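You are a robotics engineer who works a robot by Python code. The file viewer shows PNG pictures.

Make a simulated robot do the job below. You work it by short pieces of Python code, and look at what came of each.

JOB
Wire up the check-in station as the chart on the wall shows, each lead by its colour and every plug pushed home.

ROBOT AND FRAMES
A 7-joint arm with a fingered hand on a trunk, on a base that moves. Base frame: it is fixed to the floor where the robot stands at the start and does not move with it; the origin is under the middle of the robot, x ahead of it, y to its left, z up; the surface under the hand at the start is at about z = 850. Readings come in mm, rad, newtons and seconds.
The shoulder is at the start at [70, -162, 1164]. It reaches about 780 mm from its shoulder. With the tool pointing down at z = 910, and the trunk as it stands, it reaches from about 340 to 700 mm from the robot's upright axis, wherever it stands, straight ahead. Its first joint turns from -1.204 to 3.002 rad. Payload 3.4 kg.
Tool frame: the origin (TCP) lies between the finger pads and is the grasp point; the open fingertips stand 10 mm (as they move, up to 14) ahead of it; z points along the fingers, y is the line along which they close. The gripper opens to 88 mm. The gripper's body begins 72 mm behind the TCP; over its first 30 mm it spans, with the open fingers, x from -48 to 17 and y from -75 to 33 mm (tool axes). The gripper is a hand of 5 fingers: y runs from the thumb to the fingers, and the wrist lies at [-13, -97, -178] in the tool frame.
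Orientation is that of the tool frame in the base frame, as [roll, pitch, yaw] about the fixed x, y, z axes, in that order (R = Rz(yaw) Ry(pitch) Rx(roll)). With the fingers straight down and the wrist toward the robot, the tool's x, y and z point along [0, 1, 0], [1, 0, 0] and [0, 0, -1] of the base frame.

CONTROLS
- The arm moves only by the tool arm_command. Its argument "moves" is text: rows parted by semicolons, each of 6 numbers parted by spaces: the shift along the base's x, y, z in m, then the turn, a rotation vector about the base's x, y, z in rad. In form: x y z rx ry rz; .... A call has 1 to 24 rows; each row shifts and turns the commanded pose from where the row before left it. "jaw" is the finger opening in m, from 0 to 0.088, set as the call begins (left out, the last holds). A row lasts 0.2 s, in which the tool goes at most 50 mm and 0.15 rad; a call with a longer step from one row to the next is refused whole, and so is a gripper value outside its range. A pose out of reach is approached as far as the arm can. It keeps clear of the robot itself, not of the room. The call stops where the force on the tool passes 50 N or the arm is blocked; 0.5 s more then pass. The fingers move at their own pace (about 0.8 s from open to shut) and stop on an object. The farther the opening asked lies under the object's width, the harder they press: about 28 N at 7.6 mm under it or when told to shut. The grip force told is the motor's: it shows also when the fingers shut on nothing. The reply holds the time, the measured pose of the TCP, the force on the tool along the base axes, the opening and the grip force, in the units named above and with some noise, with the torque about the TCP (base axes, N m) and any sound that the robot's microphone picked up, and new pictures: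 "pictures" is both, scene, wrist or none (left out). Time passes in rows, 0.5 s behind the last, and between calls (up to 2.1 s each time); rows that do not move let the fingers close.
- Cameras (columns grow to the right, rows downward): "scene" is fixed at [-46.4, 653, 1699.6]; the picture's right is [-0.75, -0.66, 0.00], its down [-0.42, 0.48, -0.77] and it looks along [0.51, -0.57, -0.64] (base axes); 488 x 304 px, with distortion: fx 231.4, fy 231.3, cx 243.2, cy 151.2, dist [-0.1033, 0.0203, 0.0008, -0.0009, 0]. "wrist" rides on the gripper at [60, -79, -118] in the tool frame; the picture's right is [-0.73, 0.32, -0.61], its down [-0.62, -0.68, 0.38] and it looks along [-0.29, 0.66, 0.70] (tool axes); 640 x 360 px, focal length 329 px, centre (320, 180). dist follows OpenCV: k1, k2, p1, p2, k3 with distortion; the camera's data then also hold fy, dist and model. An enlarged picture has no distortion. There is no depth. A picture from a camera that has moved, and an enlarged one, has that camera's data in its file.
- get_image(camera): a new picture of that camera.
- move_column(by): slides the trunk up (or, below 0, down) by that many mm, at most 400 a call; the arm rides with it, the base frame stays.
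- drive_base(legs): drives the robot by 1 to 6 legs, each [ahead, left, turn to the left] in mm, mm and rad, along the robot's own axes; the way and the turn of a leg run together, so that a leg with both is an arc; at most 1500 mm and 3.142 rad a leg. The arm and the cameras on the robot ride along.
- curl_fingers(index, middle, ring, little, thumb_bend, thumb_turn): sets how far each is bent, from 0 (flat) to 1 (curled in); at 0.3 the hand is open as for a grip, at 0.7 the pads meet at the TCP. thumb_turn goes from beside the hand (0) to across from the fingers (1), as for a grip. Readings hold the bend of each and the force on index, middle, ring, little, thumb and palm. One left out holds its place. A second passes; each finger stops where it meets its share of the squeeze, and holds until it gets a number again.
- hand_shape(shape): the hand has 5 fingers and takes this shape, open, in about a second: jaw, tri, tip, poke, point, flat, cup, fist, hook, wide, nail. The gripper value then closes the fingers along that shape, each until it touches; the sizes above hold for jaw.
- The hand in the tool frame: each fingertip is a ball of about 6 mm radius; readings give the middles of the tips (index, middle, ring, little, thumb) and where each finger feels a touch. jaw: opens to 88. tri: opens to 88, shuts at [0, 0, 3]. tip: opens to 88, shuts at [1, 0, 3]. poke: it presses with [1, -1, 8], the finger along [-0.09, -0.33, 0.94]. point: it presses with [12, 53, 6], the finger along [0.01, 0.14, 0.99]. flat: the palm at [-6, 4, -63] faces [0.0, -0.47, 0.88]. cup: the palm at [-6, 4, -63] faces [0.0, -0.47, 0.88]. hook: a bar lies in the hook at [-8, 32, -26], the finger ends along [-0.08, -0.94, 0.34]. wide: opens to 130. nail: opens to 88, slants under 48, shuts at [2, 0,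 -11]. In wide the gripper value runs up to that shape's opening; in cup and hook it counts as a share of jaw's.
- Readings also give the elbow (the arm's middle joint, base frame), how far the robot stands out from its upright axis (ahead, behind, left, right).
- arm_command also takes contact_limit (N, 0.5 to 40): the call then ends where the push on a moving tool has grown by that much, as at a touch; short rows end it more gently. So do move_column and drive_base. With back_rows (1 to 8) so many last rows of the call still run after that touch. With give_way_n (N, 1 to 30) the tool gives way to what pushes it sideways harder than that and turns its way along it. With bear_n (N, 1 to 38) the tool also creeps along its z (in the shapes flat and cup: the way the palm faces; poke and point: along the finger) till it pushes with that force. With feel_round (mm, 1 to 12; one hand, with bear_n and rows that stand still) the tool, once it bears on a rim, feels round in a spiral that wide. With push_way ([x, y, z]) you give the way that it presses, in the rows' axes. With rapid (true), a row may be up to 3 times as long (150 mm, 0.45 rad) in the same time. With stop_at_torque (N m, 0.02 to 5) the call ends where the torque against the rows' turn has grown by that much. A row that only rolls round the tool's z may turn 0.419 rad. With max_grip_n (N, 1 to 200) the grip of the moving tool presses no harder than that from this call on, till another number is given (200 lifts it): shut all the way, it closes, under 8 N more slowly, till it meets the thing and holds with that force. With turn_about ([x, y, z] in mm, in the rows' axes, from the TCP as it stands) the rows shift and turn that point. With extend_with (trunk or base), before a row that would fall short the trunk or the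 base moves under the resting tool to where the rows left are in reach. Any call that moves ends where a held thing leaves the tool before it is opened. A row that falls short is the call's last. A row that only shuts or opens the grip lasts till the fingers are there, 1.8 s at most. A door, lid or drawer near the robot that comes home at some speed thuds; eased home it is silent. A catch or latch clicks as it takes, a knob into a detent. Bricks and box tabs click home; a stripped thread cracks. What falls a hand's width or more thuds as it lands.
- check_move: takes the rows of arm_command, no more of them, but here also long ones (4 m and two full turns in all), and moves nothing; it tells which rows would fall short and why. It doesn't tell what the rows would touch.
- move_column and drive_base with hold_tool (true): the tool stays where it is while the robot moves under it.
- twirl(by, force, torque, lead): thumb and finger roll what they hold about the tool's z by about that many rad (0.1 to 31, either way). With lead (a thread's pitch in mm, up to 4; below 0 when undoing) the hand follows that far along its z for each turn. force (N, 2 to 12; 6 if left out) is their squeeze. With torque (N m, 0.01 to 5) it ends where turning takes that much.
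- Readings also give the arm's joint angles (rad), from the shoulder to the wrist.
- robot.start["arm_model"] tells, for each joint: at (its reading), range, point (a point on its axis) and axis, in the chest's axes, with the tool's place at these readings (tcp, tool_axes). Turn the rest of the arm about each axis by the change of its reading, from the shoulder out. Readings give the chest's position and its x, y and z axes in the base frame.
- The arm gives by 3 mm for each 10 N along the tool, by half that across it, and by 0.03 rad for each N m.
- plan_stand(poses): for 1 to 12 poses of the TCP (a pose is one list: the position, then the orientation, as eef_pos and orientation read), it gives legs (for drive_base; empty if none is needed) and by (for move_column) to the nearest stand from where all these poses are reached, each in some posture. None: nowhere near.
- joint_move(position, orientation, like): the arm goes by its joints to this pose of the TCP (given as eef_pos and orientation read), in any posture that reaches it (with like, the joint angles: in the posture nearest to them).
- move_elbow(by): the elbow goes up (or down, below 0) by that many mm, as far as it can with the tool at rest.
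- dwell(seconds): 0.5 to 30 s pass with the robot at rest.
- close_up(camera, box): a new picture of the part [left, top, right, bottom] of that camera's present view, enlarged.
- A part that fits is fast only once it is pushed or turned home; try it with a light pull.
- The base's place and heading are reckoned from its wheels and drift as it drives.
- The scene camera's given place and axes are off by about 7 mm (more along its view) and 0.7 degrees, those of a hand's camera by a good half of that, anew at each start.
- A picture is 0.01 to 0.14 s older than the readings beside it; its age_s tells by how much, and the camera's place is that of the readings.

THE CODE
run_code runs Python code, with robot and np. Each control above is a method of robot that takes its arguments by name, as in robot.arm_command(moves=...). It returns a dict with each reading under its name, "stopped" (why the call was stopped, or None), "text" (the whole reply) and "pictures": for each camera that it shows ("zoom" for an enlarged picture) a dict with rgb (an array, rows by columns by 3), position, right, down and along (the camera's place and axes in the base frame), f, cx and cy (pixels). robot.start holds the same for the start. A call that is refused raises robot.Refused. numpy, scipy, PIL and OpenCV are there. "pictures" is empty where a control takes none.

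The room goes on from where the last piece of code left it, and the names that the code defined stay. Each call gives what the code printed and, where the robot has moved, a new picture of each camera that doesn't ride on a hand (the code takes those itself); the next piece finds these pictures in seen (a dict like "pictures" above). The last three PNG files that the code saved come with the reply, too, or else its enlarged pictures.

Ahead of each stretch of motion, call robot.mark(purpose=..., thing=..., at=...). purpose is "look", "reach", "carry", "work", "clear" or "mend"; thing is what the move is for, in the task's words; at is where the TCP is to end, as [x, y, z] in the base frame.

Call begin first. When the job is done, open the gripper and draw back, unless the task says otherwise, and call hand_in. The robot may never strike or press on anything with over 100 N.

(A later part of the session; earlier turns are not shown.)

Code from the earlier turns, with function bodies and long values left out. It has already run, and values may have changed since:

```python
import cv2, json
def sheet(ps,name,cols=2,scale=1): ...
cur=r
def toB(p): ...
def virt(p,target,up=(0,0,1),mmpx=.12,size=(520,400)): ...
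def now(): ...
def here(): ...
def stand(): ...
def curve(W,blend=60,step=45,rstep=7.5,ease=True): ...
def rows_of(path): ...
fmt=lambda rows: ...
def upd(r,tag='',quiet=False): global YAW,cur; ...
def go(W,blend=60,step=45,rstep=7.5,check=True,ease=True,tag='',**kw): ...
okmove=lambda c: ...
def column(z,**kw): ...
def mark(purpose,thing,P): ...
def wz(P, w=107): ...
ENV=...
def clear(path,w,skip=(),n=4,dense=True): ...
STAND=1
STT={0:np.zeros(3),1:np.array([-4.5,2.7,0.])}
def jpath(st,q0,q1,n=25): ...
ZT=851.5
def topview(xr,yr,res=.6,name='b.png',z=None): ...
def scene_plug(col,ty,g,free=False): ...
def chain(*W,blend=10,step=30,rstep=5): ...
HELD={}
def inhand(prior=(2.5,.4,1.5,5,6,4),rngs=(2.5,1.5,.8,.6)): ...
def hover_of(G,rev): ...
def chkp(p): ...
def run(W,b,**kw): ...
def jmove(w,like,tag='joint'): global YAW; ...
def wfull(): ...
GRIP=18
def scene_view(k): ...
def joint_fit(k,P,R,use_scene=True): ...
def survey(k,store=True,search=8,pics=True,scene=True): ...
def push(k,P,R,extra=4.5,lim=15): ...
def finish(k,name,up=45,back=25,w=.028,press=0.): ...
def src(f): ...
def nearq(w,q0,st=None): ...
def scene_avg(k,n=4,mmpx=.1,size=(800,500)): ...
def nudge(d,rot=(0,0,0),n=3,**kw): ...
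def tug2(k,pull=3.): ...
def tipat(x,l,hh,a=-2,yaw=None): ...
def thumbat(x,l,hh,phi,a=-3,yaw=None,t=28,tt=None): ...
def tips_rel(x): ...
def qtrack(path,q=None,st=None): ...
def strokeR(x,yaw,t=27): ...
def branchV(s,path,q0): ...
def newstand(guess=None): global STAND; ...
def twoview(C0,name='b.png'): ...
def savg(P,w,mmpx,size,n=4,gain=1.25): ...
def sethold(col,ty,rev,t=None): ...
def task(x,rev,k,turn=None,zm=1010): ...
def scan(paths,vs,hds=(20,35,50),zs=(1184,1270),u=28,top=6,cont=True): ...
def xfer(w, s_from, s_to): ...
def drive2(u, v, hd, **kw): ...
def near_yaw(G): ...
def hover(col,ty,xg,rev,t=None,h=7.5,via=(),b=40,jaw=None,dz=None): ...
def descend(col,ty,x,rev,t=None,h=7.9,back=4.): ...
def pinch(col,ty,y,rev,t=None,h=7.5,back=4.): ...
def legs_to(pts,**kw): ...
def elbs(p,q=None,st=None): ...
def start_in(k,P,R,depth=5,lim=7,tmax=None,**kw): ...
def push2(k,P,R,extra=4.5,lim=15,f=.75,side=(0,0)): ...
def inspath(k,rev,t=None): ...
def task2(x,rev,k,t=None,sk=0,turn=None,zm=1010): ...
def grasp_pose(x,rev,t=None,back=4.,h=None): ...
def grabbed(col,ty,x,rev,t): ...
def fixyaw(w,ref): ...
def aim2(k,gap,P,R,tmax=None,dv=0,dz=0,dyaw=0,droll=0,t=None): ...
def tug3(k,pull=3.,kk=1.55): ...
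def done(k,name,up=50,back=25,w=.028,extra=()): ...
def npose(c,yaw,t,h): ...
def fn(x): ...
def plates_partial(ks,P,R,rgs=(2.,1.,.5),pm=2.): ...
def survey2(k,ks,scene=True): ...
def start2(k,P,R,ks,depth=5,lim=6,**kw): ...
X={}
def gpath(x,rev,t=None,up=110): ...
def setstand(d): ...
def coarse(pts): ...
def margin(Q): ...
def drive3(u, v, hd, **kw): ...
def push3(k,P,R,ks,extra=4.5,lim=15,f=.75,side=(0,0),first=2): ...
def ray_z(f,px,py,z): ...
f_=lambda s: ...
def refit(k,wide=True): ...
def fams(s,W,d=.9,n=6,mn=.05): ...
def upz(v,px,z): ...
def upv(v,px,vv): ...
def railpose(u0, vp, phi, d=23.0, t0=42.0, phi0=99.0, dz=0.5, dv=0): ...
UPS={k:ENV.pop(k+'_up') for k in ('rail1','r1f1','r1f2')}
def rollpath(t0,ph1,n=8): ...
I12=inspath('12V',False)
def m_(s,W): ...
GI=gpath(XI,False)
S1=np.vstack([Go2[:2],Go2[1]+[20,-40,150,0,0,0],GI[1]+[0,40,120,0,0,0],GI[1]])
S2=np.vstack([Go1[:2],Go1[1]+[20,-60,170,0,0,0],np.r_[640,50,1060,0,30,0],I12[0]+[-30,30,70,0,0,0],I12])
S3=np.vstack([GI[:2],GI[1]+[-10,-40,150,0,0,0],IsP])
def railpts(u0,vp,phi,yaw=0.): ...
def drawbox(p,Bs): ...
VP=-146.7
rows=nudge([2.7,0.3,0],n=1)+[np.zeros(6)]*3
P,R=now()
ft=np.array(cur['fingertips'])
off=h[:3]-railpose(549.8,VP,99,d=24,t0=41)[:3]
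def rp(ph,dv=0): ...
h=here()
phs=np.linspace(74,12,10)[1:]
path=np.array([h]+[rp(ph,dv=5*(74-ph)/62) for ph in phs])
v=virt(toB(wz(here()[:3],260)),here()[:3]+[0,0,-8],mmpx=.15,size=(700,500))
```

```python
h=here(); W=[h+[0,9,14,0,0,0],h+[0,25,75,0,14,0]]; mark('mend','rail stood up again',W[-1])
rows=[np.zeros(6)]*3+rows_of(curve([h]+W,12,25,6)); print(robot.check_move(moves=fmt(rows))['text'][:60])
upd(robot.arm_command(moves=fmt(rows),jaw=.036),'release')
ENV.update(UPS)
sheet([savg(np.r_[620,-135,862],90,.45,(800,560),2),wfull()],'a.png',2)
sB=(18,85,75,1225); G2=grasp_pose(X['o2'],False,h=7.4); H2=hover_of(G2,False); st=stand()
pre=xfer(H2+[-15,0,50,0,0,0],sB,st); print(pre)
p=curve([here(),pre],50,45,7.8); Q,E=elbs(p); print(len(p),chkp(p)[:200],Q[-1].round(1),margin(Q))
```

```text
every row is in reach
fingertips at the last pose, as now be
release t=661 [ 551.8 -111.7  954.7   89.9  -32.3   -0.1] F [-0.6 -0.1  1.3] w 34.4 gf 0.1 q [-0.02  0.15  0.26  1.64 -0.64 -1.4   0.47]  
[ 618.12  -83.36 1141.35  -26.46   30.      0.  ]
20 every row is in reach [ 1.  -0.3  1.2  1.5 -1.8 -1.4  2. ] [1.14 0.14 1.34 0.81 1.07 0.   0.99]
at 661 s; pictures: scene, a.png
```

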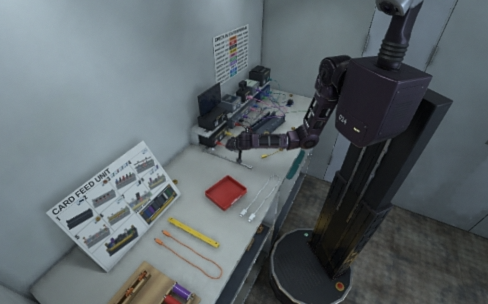

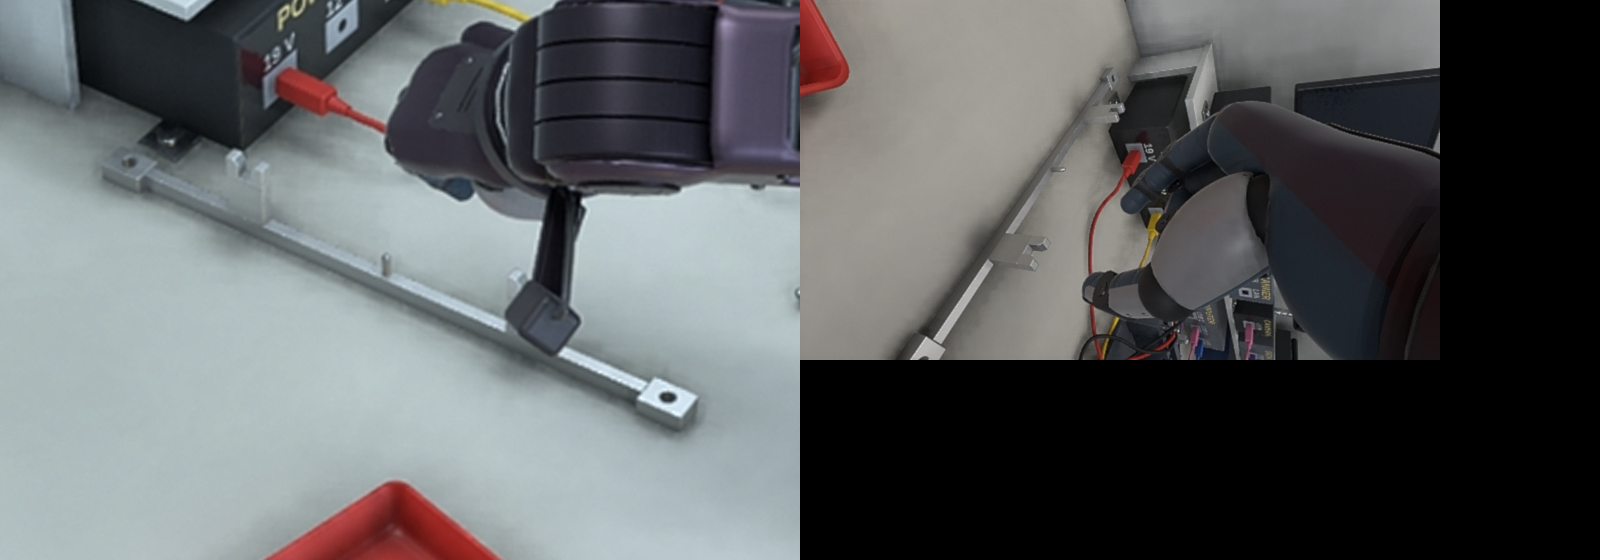

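```python
q0=np.array(cur['joint angles']); Hp=H2+[-15,0,50,0,0,0]
seq=chain(Hp,*S1,S1[-1]+[-10,30,90,0,0,0],S2[0]+[0,-40,60,0,0,0],*S2,I12[0]+[0,40,90,0,0,0],GI[0]+[0,-40,60,0,0,0],*S3,step=40,rstep=8)
for ql in ([1.5,-0.1,2.1,1.3,-2.6,-0.9,2.5],[1.5,-0.1,2.2,1.3,0.4,0.9,-0.6]):
    ql=qtrack(np.linspace(H2,Hp,4),np.array(ql),sB)[-1]; Q,E=elbs(seq,ql,sB); J=jpath(st,q0,ql); L=np.linspace(J[0,:3],J[-1,:3],len(J))
    print(ql.round(2),margin(Q),'off %.0f zmin %.0f'%(np.linalg.norm(J[:,:3]-L,axis=1).max(),J[:,2].min()),clear(J[:,:6],30,n=1,dense=False),'elb z',E[:,2].min().round())
    print(Q[::len(Q)//9].round(1))
```

```text
[ 1.6  -0.21  2.09  1.47 -2.63 -0.89  2.43] [0.   0.2  0.   0.49 0.   0.29 0.41] off 181 zmin 955 [(52.1, 'ttip', 'r1f1')] elb z 1137.0
[[ 1.6 -0.2  2.1  1.5 -2.6 -0.9  2.4]
 [ 1.8  0.   2.1  1.7 -2.7 -0.5  2.1]
 [ 1.7  0.7  2.3  1.8 -2.7  0.2  1.8]
 [ 1.6 -0.1  2.   1.6 -2.6 -0.8  2.3]
 [ 1.7 -0.1  1.9  1.4 -2.6 -1.   2.2]
 [ 2.2  0.5  1.9  2.  -2.7 -0.   1.6]
 [ 3.   1.3  1.2  1.4 -2.9  0.1  1.3]
 [ 1.3  0.9  1.9  1.7 -0.9 -0.7  0.1]
 [ 1.4  0.5  2.1  1.8 -0.9 -0.5  0.1]
 [ 1.5  1.2  1.8  1.4 -1.2 -0.6  0.2]]
[ 1.65 -0.18  2.17  1.47  0.4   0.86 -0.64] [0.   0.23 0.2  0.49 0.74 0.32 1.48] off 287 zmin 955 [(52.1, 'ttip', 'r1f1')] elb z 1148.0
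[[ 1.6 -0.2  2.2  1.5  0.4  0.9 -0.6]
 [ 1.8  0.1  2.1  1.7  0.3  0.5 -1. ]
 [ 1.7  0.7  2.3  1.8  0.3 -0.2 -1.2]
 [ 1.7 -0.1  2.1  1.6  0.5  0.7 -0.8]
 [ 1.7 -0.   2.   1.4  0.4  0.9 -0.8]
 [ 2.2  0.5  1.9  2.   0.3  0.  -1.4]
 [ 3.   1.3  1.1  1.4 -0.5 -0.2 -1. ]
 [ 2.2  1.   1.7  1.7 -0.6 -0.3 -0.8]
 [ 1.8  0.7  2.2  1.8 -0.2 -0.3 -0.9]
 [ 3.   1.2  1.1  1.4 -1.1 -0.1 -0.6]]
at 661 s; pictures: none, as the robot has not moved
```

```python
mark('reach','orange plug',G2)
jmove(pre,ql)
def emu(path,s): 
    p=np.array([xfer(w,s,stand()) for w in path]); p[:,3]+=360*np.round((here()[3]-p[0,3])/360); return chkp(np.vstack([here(),p]))
print(emu(np.vstack([S1,S1[-1]+[-10,30,90,0,0,0],S2[0]+[0,-40,60,0,0,0],S2]),sB)[:300])
```

```text
joint t=666 [ 618.2  -83.1 1141.   -26.3   29.9   -0.2] F [-0.4 -0.1  0.5] w 34.4 gf 0.0 q [ 1.74 -0.13  2.32  1.5   0.18  0.81 -0.48]  
every row is in reach
at 666 s; pictures: scene
```

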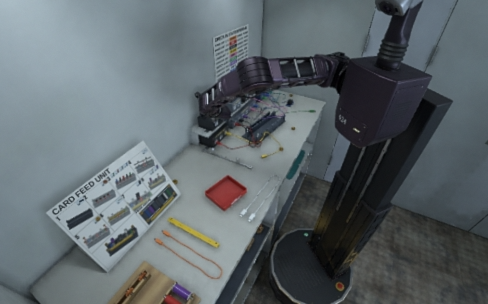

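```python
drive3(16,85,75); print(here())
```

```text
drive t=668 [ 554.2  366.6 1140.7   -1.5   30.    -0.3] F [ 1.  -0.3  0.1] w 34.4 gf 0.0 q [ 1.74 -0.13  2.32  1.5   0.18  0.81 -0.48]  
stand [  17.    91.7   74.9 1420.7] aim (16, 85, 75)
[ 554.24  366.56 1140.7    -1.54   30.02   -0.28]
at 668 s; pictures: scene
```

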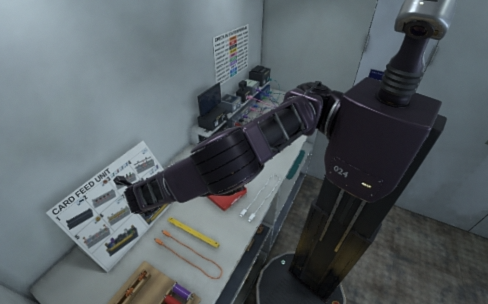

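```python
column(1225); print(stand())
x=hover('orange','P',X['o2'],False,t=30,h=7.4,jaw=.025)
```

```text
column t=671 [553.2 366.1 946.9  -1.4  29.9  -0.2] F [-0.6 -0.4  0.2] w 34.4 gf 0.0 q [ 1.74 -0.13  2.32  1.5   0.18  0.81 -0.48]  
(np.float64(16.990564256823955), np.float64(91.69793332204755), np.float64(74.94121797824789), 1225.2)
every row is in reach [(37.2, 'itip', 'ybar'), (40.0, 'index', 'ybar')] [(15.6, 'curl', 'table'), (17.9, 'curl', 'ybar')]
hover t=672 [572.1 366.5 895.2  -1.6  29.9  -0.3] F [-0.6  0.2 -0.8] w 20.4 gf 0.1 q [ 1.63 -0.02  2.4   1.34  0.09  0.81 -0.36]  
plug [602.79 368.9   -1.85] z -0.3 tilt [0.12 0.52] err 0.015 n 173
moved by [ 0.96  4.72 -0.25]
at 672 s; pictures: scene, b.png
```

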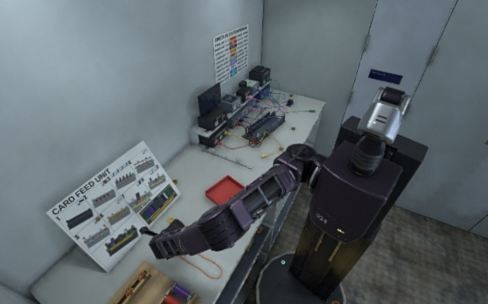

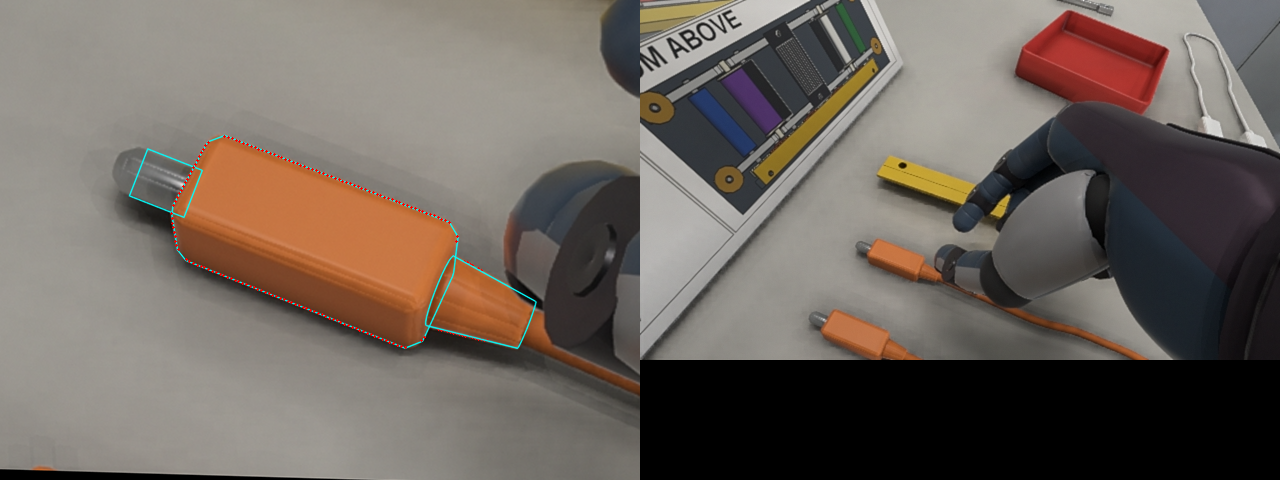

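```python
setstand(STT[STAND]+[-0.5,-4.5,0]); x=x+[-0.5,-4.5,0]; print(cur['fingertips'][0],cur['fingertips'][4])
y,G=descend('orange','P',x,False,t=30)
```

```text
[1.6, 12.1, 1.3] [1.9, -12.3, 0.5]
down t=674 [595.4 363.7 861.   -2.1  30.3   0. ] F [ 0.8 -0.1 -0.1] w 24.3 gf 0.0 q [ 1.5   0.07  2.4   1.13  0.1   0.87 -0.34]  
plug [601.92 363.83  -1.77] z -0.2 tilt [0.26 0.45] err 0.021 n 127
index [ -5.4 -19.3   7.1] thumb [-4.8 18.4  6.9]
at 674 s; pictures: scene, b.png
```

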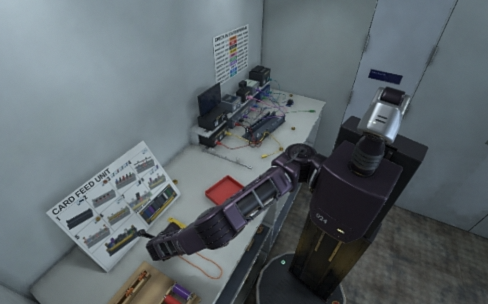

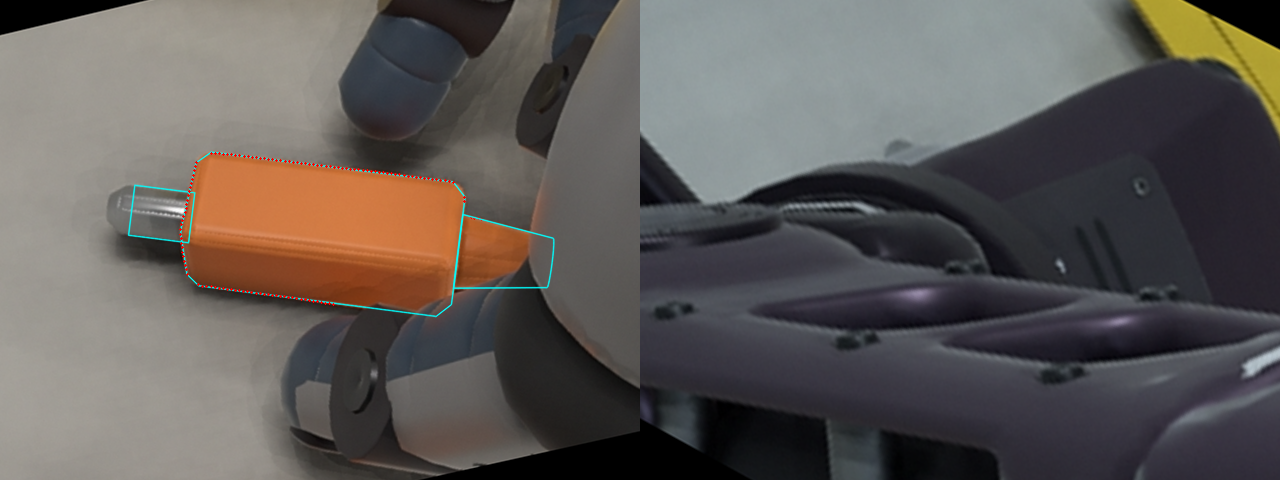

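```python
pinch('orange','P',y,False,t=30,h=7.0)
h=here(); XI=np.array([682,50,0.]); GIp=grasp_pose(XI,False,30,h=7.6); GIp[2]=h[2]+.6
W=[h+[2,0,60,0,0,0],np.r_[612,335,1115,2,30,0],np.r_[660,130,1085,6,30,0],GIp+[-4,6,70,2,0,0],GIp]
p=curve([h]+W,50,45,7.8); print(len(p),chkp(p)[:200],clear(p[3:],8,n=3))
```

```text
grip t=675 [596.9 363.4 861.7  -1.6  30.    0.5] F [ 0.3 -0.3 -0.6] w 7.7 gf 18.1 q [ 1.51  0.08  2.4   1.13  0.1   0.86 -0.35]  mean force: [-0.23, 0.32, 0.35] | touch: [[2.1, 8.2, 2.7], -, -, -, [-0.6, -4.5, 1.9]]
in hand: ball [-2.49  0.78  2.57] rpy [-1.22  0.35 10.03] scale 1.2 sd [0.07 0.34 0.57 1.24 0.81 0.51] err 0.029 n 118
in hand: ball [-1.44 -0.19  2.12] rpy [-1.87  1.23 11.09] scale 0.4 sd [0.06 0.34 0.59 1.31 0.76 0.49] err 0.023 n 111
[2.2, 10.6, 3.0] [-1.1, -6.9, 2.9]
19 every row is in reach [(5.2, 'cam', 'poster'), (16.7, 'curl', 'table'), (19.6, 'ttip', 'poster')]
at 675 s; pictures: scene, b.png
```

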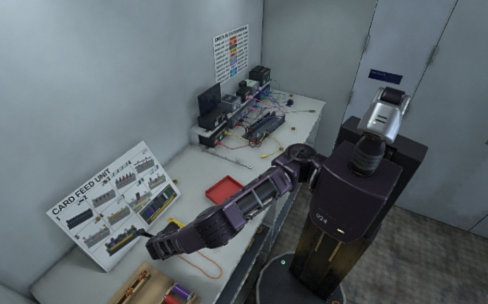

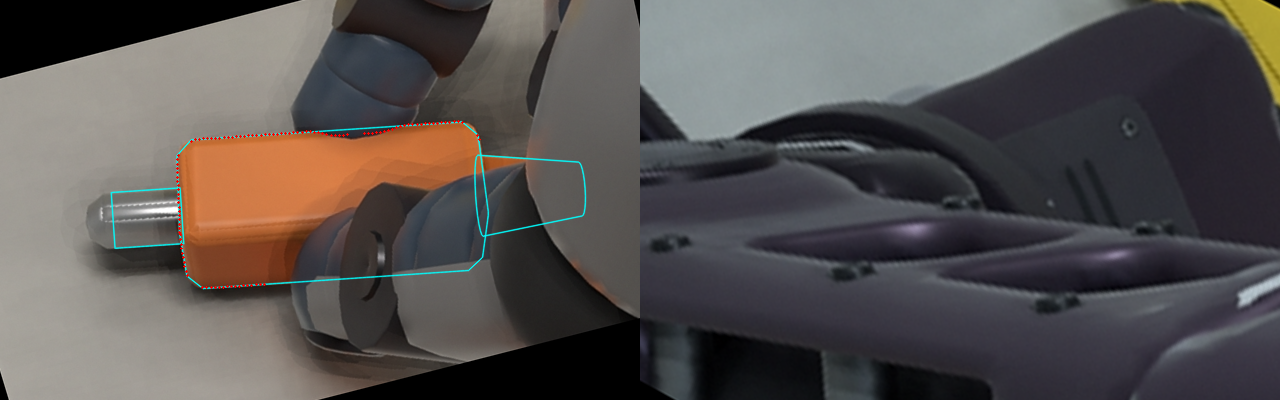

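```python
print(ENV['poster'][:2])
XI=np.array([678,42,0.]); GIp=grasp_pose(XI,False,30,h=7.6); GIp[2]=h[2]+.6
W=[h+[2,0,60,0,0,0],np.r_[605,335,1115,2,30,0],np.r_[635,120,1085,6,30,0],GIp+[-6,4,80,2,0,0],GIp+[0,0,18,0,0,0]]
p=curve([h]+W,50,45,7.8); print(clear(p[3:],8,n=3))
mark('carry','orange plug to a halfway spot',GIp); run(W,50,tag='carry')
inhand(prior=(2.5,.4,1.5,5,12,12),rngs=(4,2.5,1.5,.8,.6)); im=inhand(); sheet([im,wfull()],'a.png',2); topview((290,800),(-300,480),res=.8,name='b.png')
```

```text
(array([777.8, 366.5, 982. ]), array([ 98. , 197.5, 130. ]))
[(18.0, 'cam', 'poster'), (34.7, 'curl', 'table'), (42.8, 'ttip', 'poster')]
carry t=680 [674.2  41.9 882.6  -0.2  30.2  -0.1] F [-0.4  0.6 -0.8] w 7.0 gf 18.4 q [ 1.59  0.64  2.31  1.67 -0.06 -0.03 -0.7 ]  touch: [[0.2, 8.5, 2.7], -, -, -, [-0.1, -4.4, 2.2]]
in hand: ball [-2.9  -0.4   0.81] rpy [1.25 0.4  1.85] scale -0.0 sd [0.11 0.35 0.6  2.24 0.74 0.5 ] err 0.015 n 117
in hand: ball [-2.97  0.01  1.38] rpy [2.39 0.42 1.86] scale 0.0 sd [0.12 0.35 0.55 2.31 0.72 0.52] err 0.018 n 116
at 680 s; pictures: scene, a.png, b.png
```

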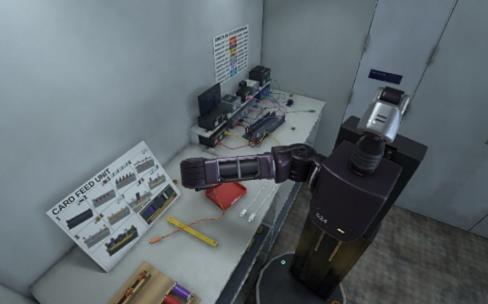

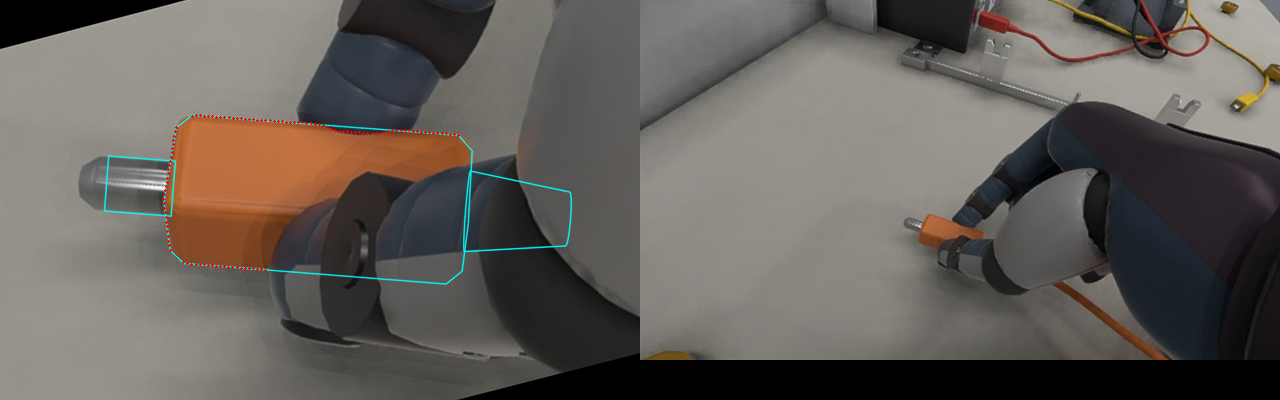

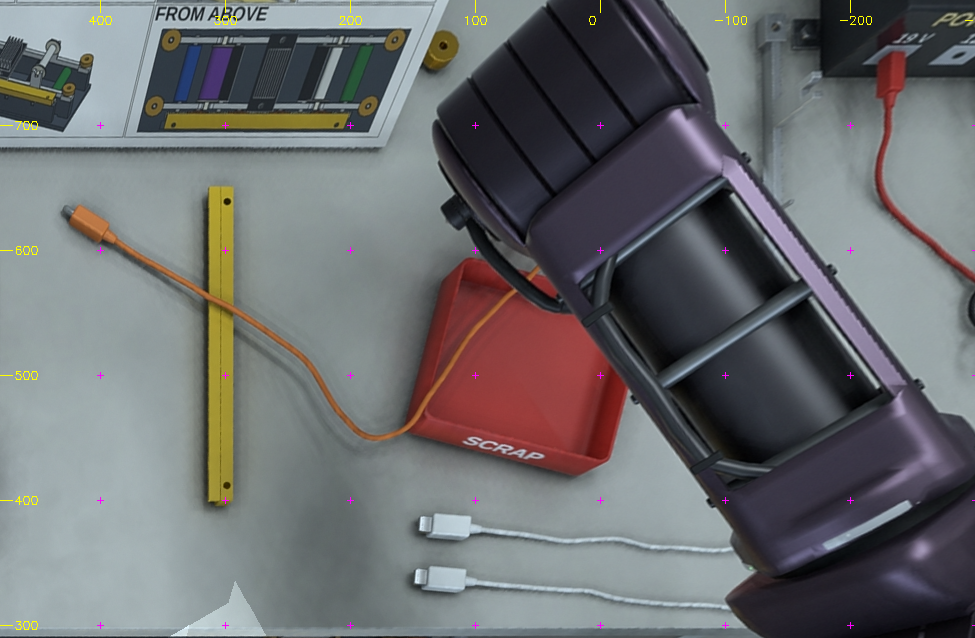

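```python
P,R=now(); zc_=(P+R@HELD['C'])[2]; dz=zc_-(ZT+5.8)-0.3; print(dz)
upd(robot.arm_command(moves=fmt(nudge([0,0,-dz],n=3)),contact_limit=3),'set down')
x,ims,e,n=scene_plug('orange','P',[620,407,58]); print(x,e,n); X['o1']=np.array(x[:3]); sheet(ims if isinstance(ims,list) else [ims],'a.png',2)
G1=near_yaw(grasp_pose(X['o1'],False,30,h=7.4)); H1=hover_of(G1,False); h=here()
W=[h+[-1,0,14,0,0,0],h+[-15,10,75,0,0,0],np.r_[600,230,985,35,30,0],H1]; p=curve([h]+W,45,45,7.8)
print(chkp(np.vstack([p,G1]))[:200],clear(p[3:],25,n=2),clear([G1],25,n=3))
E=I12[0]; W2=[G1+[0,0,60,0,0,0],np.r_[590,350,1090,50,30,0],np.r_[615,60,1100,25,30,0],E+[-35,40,90,5,0,0],*I12]
print(chkp(np.vstack([h]+W+[G1]+W2))[:300])
```

```text
21.160873463510438
set down t=681 [672.7  42.7 859.9  -0.2  30.3  -0.1] F [0.6 0.4 3.1] w 7.0 gf 18.2 q [ 1.51  0.64  2.37  1.61 -0.04 -0.02 -0.67] stopped in row 3: the force on the tool changed by as much as was asked; the commanded pose now lies on the row's line, as far along as the tool got touch: [[-0.9, 6.4, 3.4], -, -, -, [1.0, -4.5, 2.1]] | stopped in row 3: the force on the tool changed by as much as was asked; the commanded pose now lies on the row's line, as far along as the tool got
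[619.15 409.87  57.67] 0.025304211929226012 55
every row is in reach [(31.2, 'cam', 'poster'), (44.1, 'curl', 'ybar')] [(15.6, 'curl', 'table'), (25.2, 'curl', 'ybar'), (39.7, 'palm', 'ybar')]
every row is in reach
at 681 s; pictures: scene, a.png
```

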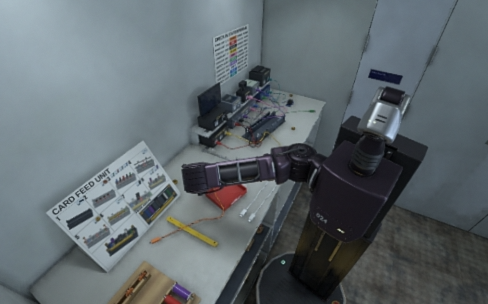

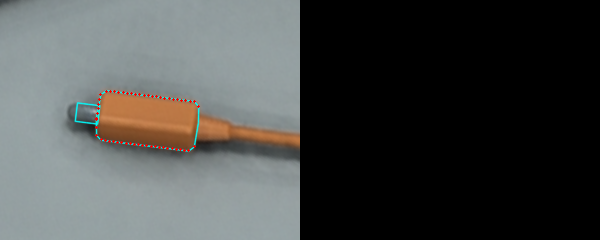

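```python
mark('clear','orange plug',W[1])
rows=[np.zeros(6)]*2+rows_of(curve([h]+W[:2],12,25,6)); upd(robot.arm_command(moves=fmt(rows),jaw=.026),'release')
x=hover('orange','P',X['o1'],False,t=30,h=7.4,via=[W[2]],b=45,jaw=.026)
```

```text
release t=684 [658.7  52.9 936.1  -0.2  30.2  -0.1] F [-1.6 -0.3 -0.6] w 23.3 gf 0.1 q [ 1.79  0.57  2.18  1.84 -0.12 -0.04 -0.73]  
every row is in reach [(22.8, 'cam', 'poster'), (44.1, 'curl', 'ybar')] [(15.6, 'curl', 'table'), (25.2, 'curl', 'ybar')]
hover t=687 [602.4 381.6 898.   57.8  30.   -0. ] F [-0.1  0.5  0.5] w 23.2 gf 0.0 q [ 1.62 -0.03  2.32  1.77 -0.1  -0.35 -0.92]  
plug [618.24 408.59  57.5 ] z 0.2 tilt [0.88 1.68] err 0.023 n 166
moved by [-0.9  -1.28 -0.17]
at 687 s; pictures: scene, b.png
```

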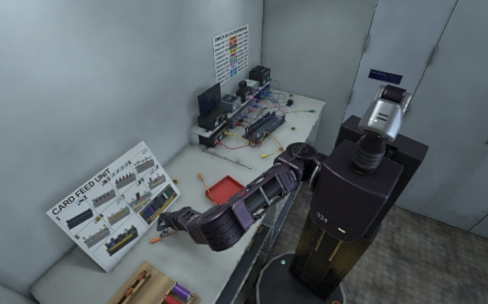

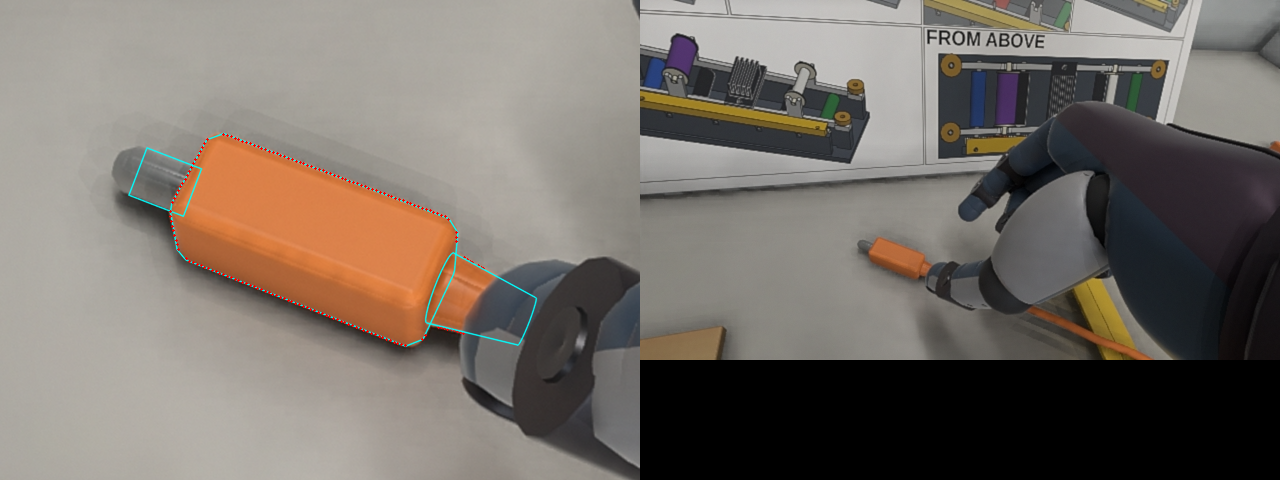

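```python
y,G=descend('orange','P',x,False,t=30); cv2.imwrite('a.png',cv2.imread('b.png'))
assert np.abs(np.array(y[:2])-x[:2]).max()<2.5
pinch('orange','P',y,False,t=30,h=6.9,back=5)
topview((400,800),(-330,330),res=.8,name='c.png')
```

```text
down t=689 [615.2 405.2 861.1  57.8  30.   -0. ] F [-0.1 -0.8  1.3] w 26.5 gf 0.1 q [ 1.5  -0.01  2.33  1.56 -0.07 -0.24 -0.88]  touch: [-, -, -, -, [-3.9, -22.4, 10.3]]
plug [619.29 408.35  57.75] z 0.6 tilt [0.38 1.53] err 0.025 n 124
index [ -3.1 -17.9   6.9] thumb [-3.2 22.7  7.3]
grip t=690 [615.3 404.4 860.5  57.8  30.    0. ] F [-0.5  0.6  2.1] w 7.1 gf 15.4 q [ 1.5  -0.    2.33  1.57 -0.07 -0.25 -0.88]  mean force: [-0.73, 0.39, 2.28] | touch: [[0.7, 5.1, 3.0], -, -, -, [-0.2, -8.4, 3.8]]
in hand: ball [-3.58 -0.38 -0.64] rpy [ 0.44  3.53 -0.33] scale -0.0 sd [0.08 0.34 0.57 1.17 0.78 0.52] err 0.014 n 124
in hand: ball [-2.67  0.26 -0.28] rpy [-0.86  4.94  5.77] scale 0.3 sd [0.11 0.35 0.56 1.19 0.76 0.51] err 0.022 n 119
[1.5, 8.7, 4.4] [0.6, -11.1, 2.9]
at 691 s; pictures: scene, a.png, b.png, c.png
```

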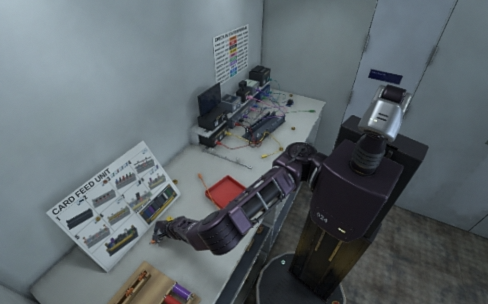

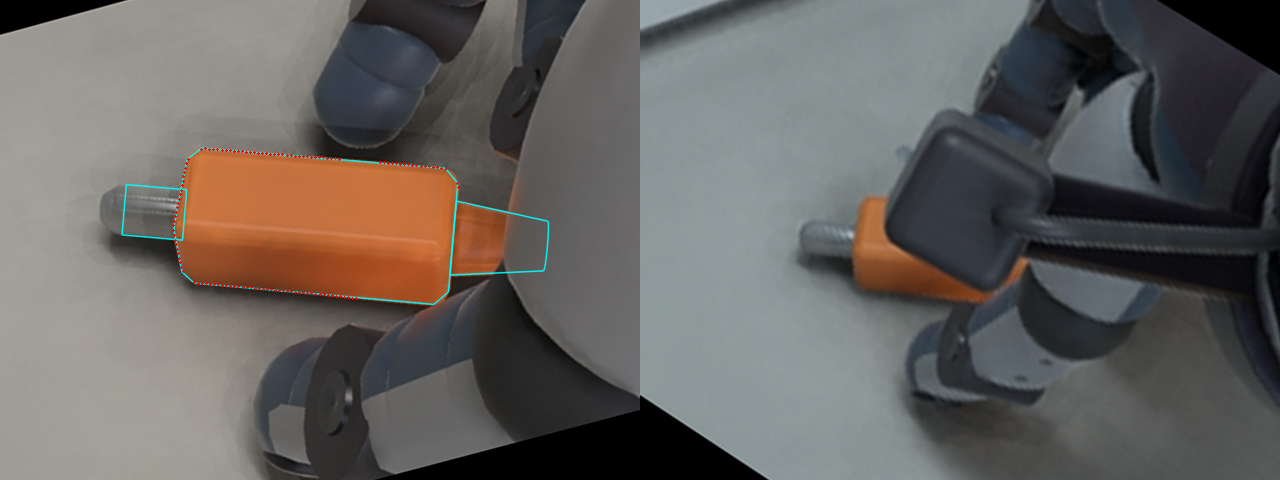

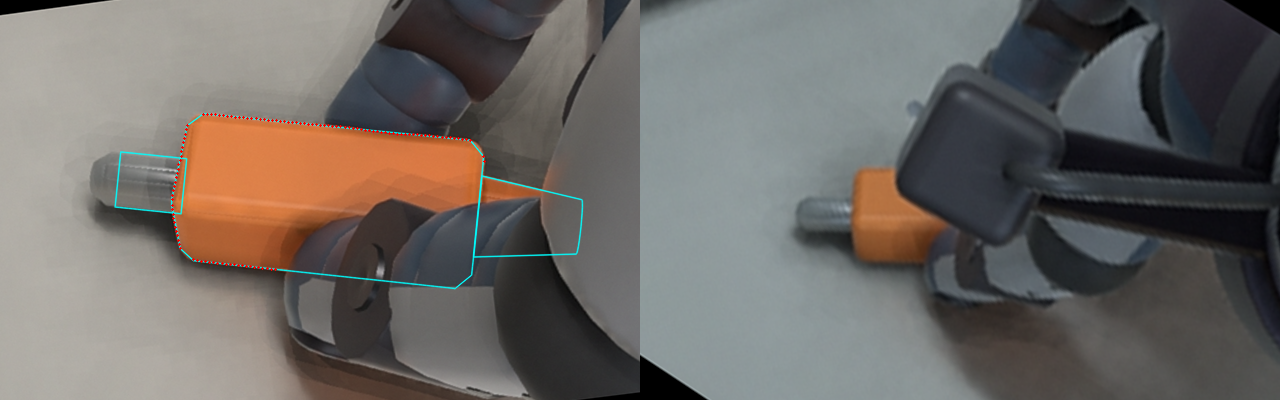

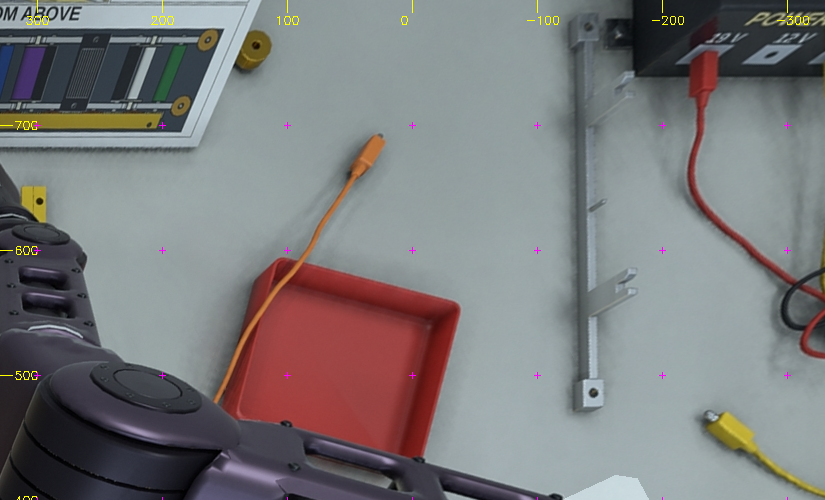

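```python
for k in ('rail1','r1f1','r1f2'): c,e,Rr=UPS[k]; ENV[k]=(c+[6,-14,0],e,Rr)
h=here(); E=I12[0].copy()
W=[h+[0,0,60,0,0,0],np.r_[590,350,1100,50,30,0],np.r_[565,170,1175,38,30,0],np.r_[610,-70,1110,18,30,0],E+[-28,25,80,4,0,0],E]
p=curve([h]+W,60,45,7.8); print(len(p),chkp(np.vstack([p,I12[1:]]))[:200],clear(p[3:],8,n=3))
mark('carry','orange plug to the 12 V socket',I12[2]); run(W,60,tag='carry')
inhand(prior=(2.5,.4,1.5,5,12,12),rngs=(4,2.5,1.5,.8,.6)); P,R=survey('12V',search=12); cv2.imwrite('a.png',cv2.imread('b.png')); topview((400,800),(-430,330),res=.8,name='b.png')
```

```text
25 every row is in reach [(39.6, 'itip', 'plug5V'), (39.7, 'ttip', 'plug19V'), (41.6, 'index', 'plug5V')]
carry t=696 [ 683.  -263.9  914.4   -0.4   29.6    0. ] F [ 0.8 -0.1 -0.1] w 7.7 gf 8.3 q [ 2.68  1.51  1.29  1.18 -0.79 -0.17 -0.62]  touch: [[-0.1, 5.5, 2.9], -, -, -, [0.0, -6.6, 2.3]]
in hand: ball [-4.84  0.   -0.52] rpy [-2.89 -0.34  6.61] scale -0.1 sd [0.09 0.34 0.58 1.14 0.78 0.47] err 0.014 n 121
in hand: ball [-5.26 -0.04 -0.57] rpy [-2.88 -1.45  6.11] scale 0.0 sd [0.06 0.33 0.62 1.12 0.77 0.46] err 0.015 n 122
plates ['12V', 'sP']
hand by picture - by reading [ 1.89  0.61 -0.64] [-0.14 -0.16  0.03] rms 0.6
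nose - socket [-23.8    2.79  36.51] plug rpy [-2.97 -1.23  5.76]
tips [1.2, 7.8, 3.1] [-2.0, -11.1, 1.9]
at 698 s; pictures: scene, a.png, b.png
```

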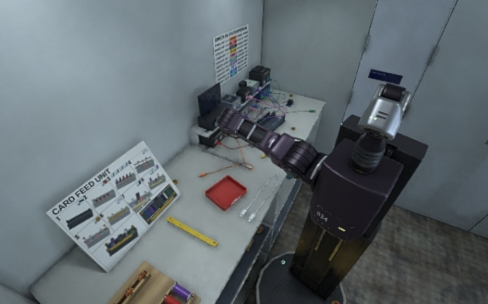

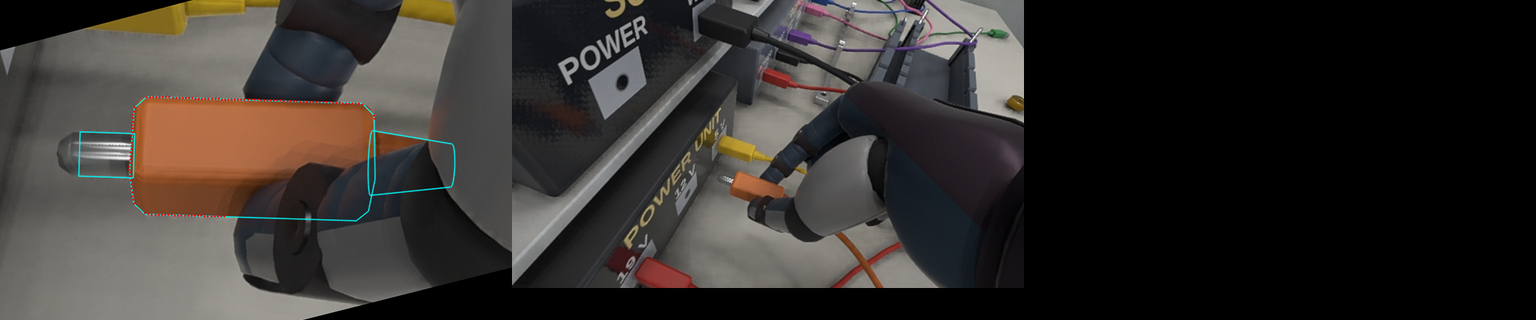

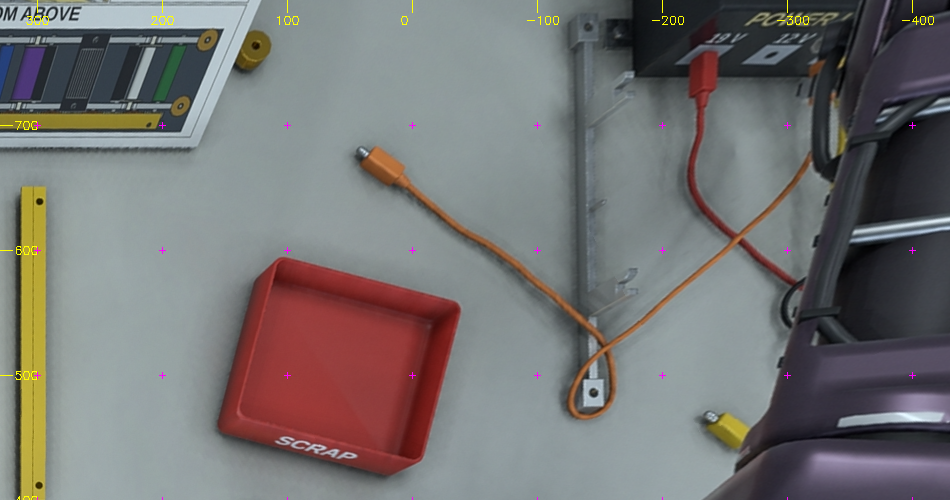

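```python
A=aim2('12V',3.5,P,R,dyaw=2,droll=-2); B=aim2('12V',-15,P,R,dyaw=2,droll=-2); print(A,chkp(np.array([here(),A,B]))[:200],clear([A,aim2('12V',-9.5,P,R,dyaw=2,droll=-2)],8,n=3))
go([A+[-5,0,6,0,0,0],A],blend=8,step=14,tag='line up'); P,R=refit('12V')
```

```text
[ 703.16 -264.74  878.55   -4.19   28.23    0.93] would fall short: row 1 (row 1: the arm can't take that pose from this posture; short by 17.0 mm and 0.035 rad; another posture of the arm reaches the last pose; with extend_with the robot looks for a [(13.5, 'curl', 'plug5V'), (14.4, 'ttip', 'pu'), (15.8, 'itip', 'pu')]
line up t=700 [ 704.1 -261.7  877.8   -3.9   28.5    0.6] F [-0.  -0.7  0. ] w 8.8 gf 8.4 q [ 2.8   1.6   1.21  0.96 -2.41 -0.1   1.03]  touch: [[1.3, 5.5, 3.0], -, -, -, [0.7, -6.7, 1.8]]
in hand: ball [-4.21 -0.5  -1.24] rpy [ 1.99 -2.43 -4.06] scale -0.6 sd [0.06 0.34 0.61 1.38 0.75 0.49] err 0.015 n 127
in hand: ball [-4.31  0.02 -0.43] rpy [ 2.72 -2.55 -3.99] scale -0.2 sd [0.08 0.35 0.54 1.39 0.73 0.52] err 0.018 n 126
plates ['12V']
hand by picture - by reading [1.33 0.51 1.06] [ 0.03 -0.05 -0.04] rms 0.6
nose - socket [-2.43 -2.21  2.49] plug rpy [ 3.24 -1.22 -7.93]
joint: change [ 0.05 -0.34 -0.52  0.13  0.28 -0.21] scale 0.2 grow -0.02 dP [-0.06  0.02 -0.07] n 125 25
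nose - socket [-2.49 -2.58  1.75] plug rpy [ 3.39 -0.95 -8.13]
tips [1.2, 7.8, 3.1] [2.3, -11.4, 1.8]
at 700 s; pictures: scene, b.png
```

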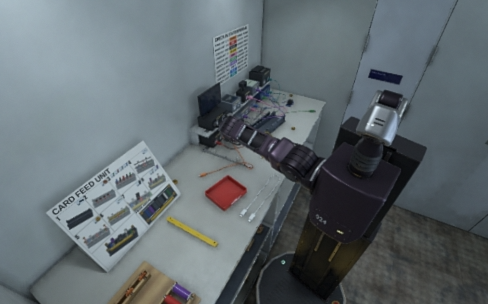

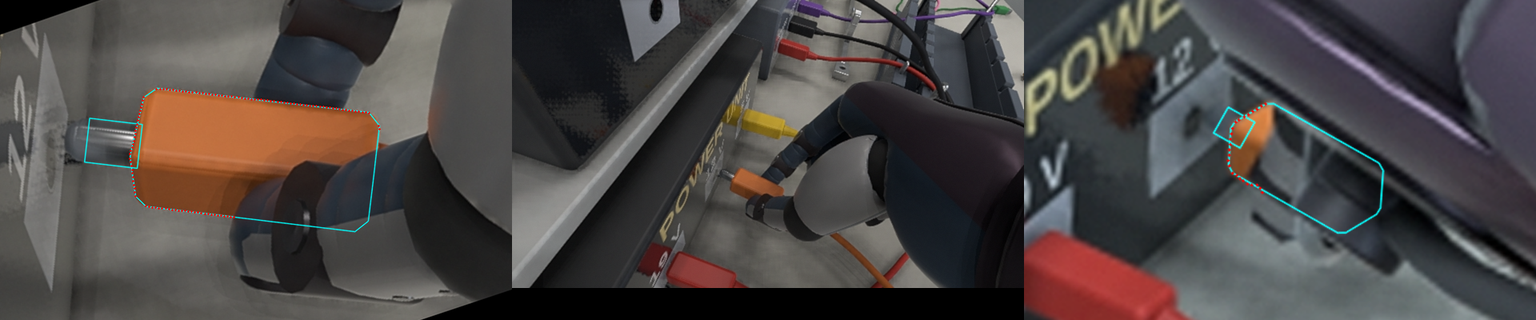

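```python
A=aim2('12V',1.2,P,R,dyaw=-5,droll=3,dv=-.4); B=aim2('12V',-4,P,R,dyaw=-5,droll=3,dv=-.4); C_=aim2('12V',-18,P,R,dyaw=-5,droll=3)
h=here(); path=np.vstack([np.linspace(h,A,3),np.linspace(A,B,5)[1:]]); full=np.vstack([path,np.linspace(B,C_,8)[1:]])
print(A,chkp(full)[:200]); print(qtrack(full)[::3].round(2))
assert okmove(chkp(full))
mark('work','orange plug into the 12 V socket',C_+[-8,0,0,0,0,0])
upd(robot.arm_command(moves=fmt(rows_of(path)),contact_limit=4),'start'); P,R=refit('12V')
```

```text
[ 705.33 -261.28  876.56   -0.72   27.58    0.2 ] every row is in reach
[[ 2.8   1.64  1.17  0.88 -2.46 -0.14  1.12]
 [ 2.69  1.65  1.27  0.86 -2.29 -0.15  0.89]
 [ 2.72  1.66  1.23  0.83 -2.36 -0.17  0.98]
 [ 2.76  1.68  1.17  0.77 -2.43 -0.2   1.08]
 [ 2.78  1.71  1.13  0.71 -2.48 -0.24  1.16]]
start t=702 [ 710.6 -262.8  876.7   -1.    27.5    0.2] F [-1.4  0.7 -0.1] w 7.5 gf 18.1 q [ 2.74  1.62  1.25  0.91 -2.26 -0.12  0.86] stopped in row 6: the force on the tool changed by as much as was asked; the commanded pose now lies on the row's line, as far along as the tool got touch: [[0.6, 4.6, 2.8], -, -, -, [1.4, -7.0, 2.1]] | stopped in row 6: the force on the tool changed by as much as was asked; the commanded pose now lies on the row's line, as far along as the tool got
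in hand: ball [-4.28  0.36  0.27] rpy [ 3.29 -5.09  0.84] scale 0.5 sd [0.09 0.35 0.53 1.8  0.77 0.53] err 0.015 n 125
in hand: ball [-4.29 -0.02 -0.3 ] rpy [ 3.06 -5.1   0.84] scale 0.1 sd [0.07 0.35 0.51 1.77 0.72 0.53] err 0.013 n 125
plates []
hand by picture - by reading [-1.99  1.1   0.33] [ 0.03 -0.02 -0.02] rms 0.0
partial plate [16, 24, 14, 24] [ 2.16 -0.61 -0.96  0.01 -0.19  0.27] sd [0.14 0.38 0.68]
nose - socket [ 2.46 -0.23 -0.26] plug rpy [ 3.26 -2.66 -0.23]
joint: change [ 0.01  0.08  0.1  -0.19 -0.16  0.11] scale 0.1 grow 0.02 dP [ 0.   -0.02  0.02] n 125 32
nose - socket [ 2.46 -0.12 -0.07] plug rpy [ 3.07 -2.83 -0.13]
tips [1.2, 7.8, 3.1] [0.9, -9.5, 2.4]
at 702 s; pictures: scene, b.png
```

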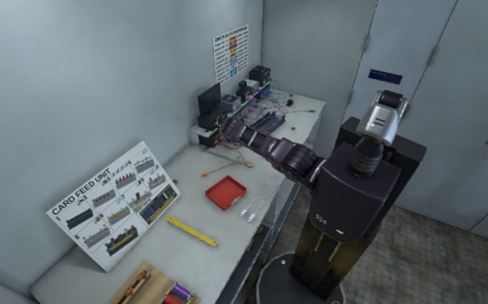

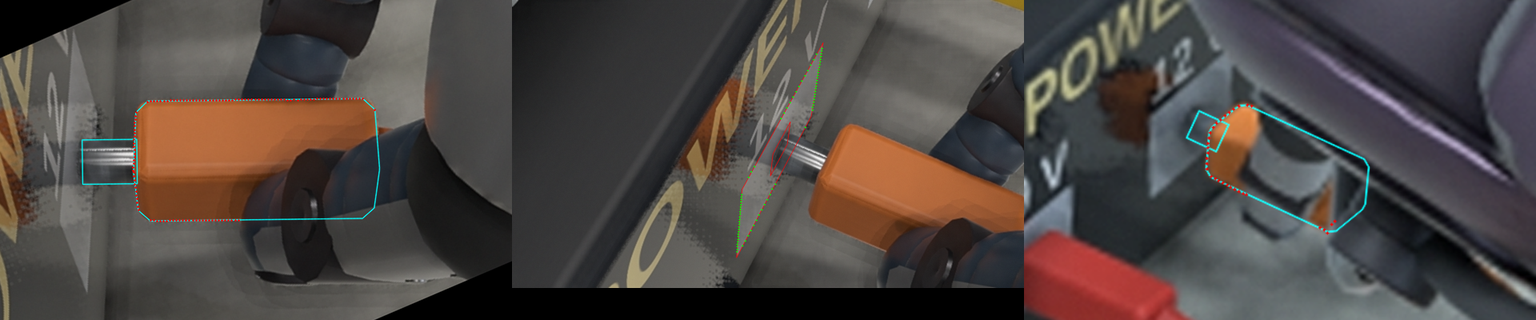

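```python
rows=nudge([2,0.5,1.1],n=2)+nudge([5,0.7,0],n=4)+nudge([6,.2,0],n=4)
upd(robot.arm_command(moves=fmt(rows),contact_limit=12),'push'); P,R=survey('12V',store=False,search=5)
```

```text
push t=704 [ 720.  -262.3  876.9   -1.2   27.3    0.5] F [-9.  -0.5  0. ] w 8.2 gf 18.1 q [ 2.81  1.66  1.14  0.82 -2.46 -0.19  1.09]  touch: [[0.9, 4.6, 2.4], -, -, -, [-1.1, -6.7, 1.7]] | heard: snap
in hand: ball [-3.06  0.06 -1.49] rpy [ 0.73 -3.48  0.35] scale -0.3 sd [0.13 0.36 0.53 2.58 0.73 0.53] err 0.014 n 119
plates []
hand by picture - by reading [-2.43  0.32  0.  ] [0.11 0.05 0.12] rms 0.0
partial plate [11, 18, 5, 13] [ 0.23 -5.48  1.8  -0.07  0.93  0.59] sd [0.17 0.64 1.18]
nose - socket [ 7.23 -5.14  2.35] plug rpy [ 1.32 -0.72 -0.76]
joint: change [-0.03 -0.   -0.01 -0.8  -0.17  0.1 ] scale -0.0 grow 0.12 dP [ 0.03  0.07 -0.05] n 118 21
nose - socket [ 7.23 -5.03  2.36] plug rpy [ 0.52 -0.88 -0.67]
tips [1.2, 7.8, 3.1] [-1.2, -10.6, 1.8]
at 704 s; pictures: scene, b.png
```

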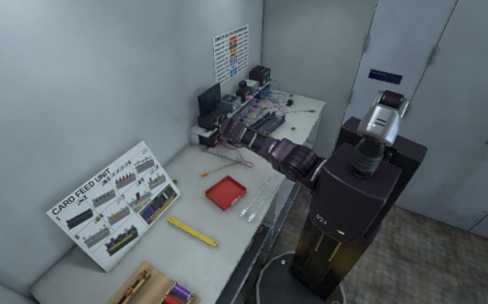

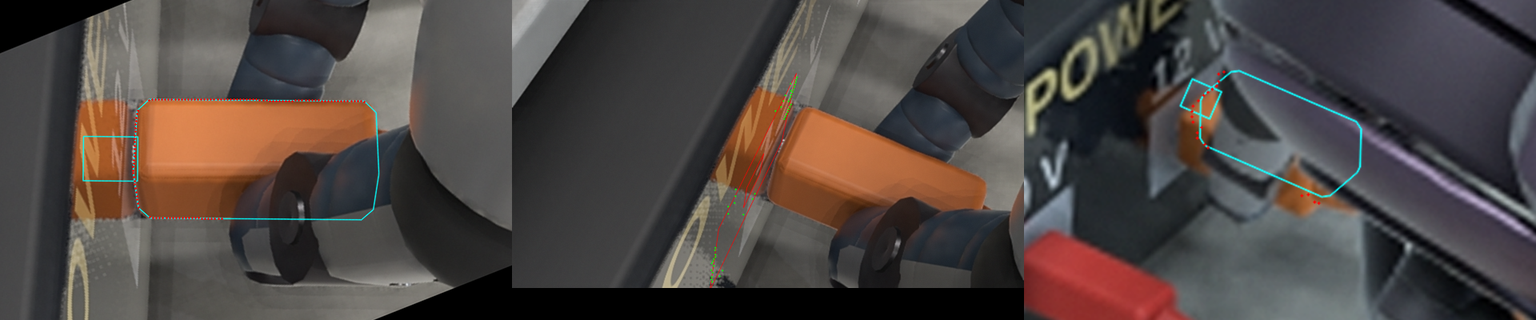

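```python
F=tug3('12V',3.0)
sheet([savg(np.r_[520,-140,865],45,.22,(800,560),3),wfull()],'b.png',2)
x,ims,e,n=scene_plug('orange','P',[668,24,50]); print(x,e,n); X['o2']=np.array(x[:3])
```

```text
pull t=705 [ 715.8 -260.8  878.1   -1.1   27.6    0.3] F [ 1.4 -1.9  1.6] w 7.8 gf 8.7 q [ 2.78  1.63  1.2   0.88 -2.37 -0.14  0.98]  touch: [[1.6, 5.5, 2.6], -, -, -, [1.8, -6.9, 2.3]]
pull 1.4 N
[660.34  19.67  58.79] 0.0655567627092959 48
at 705 s; pictures: scene, a.png, b.png
```

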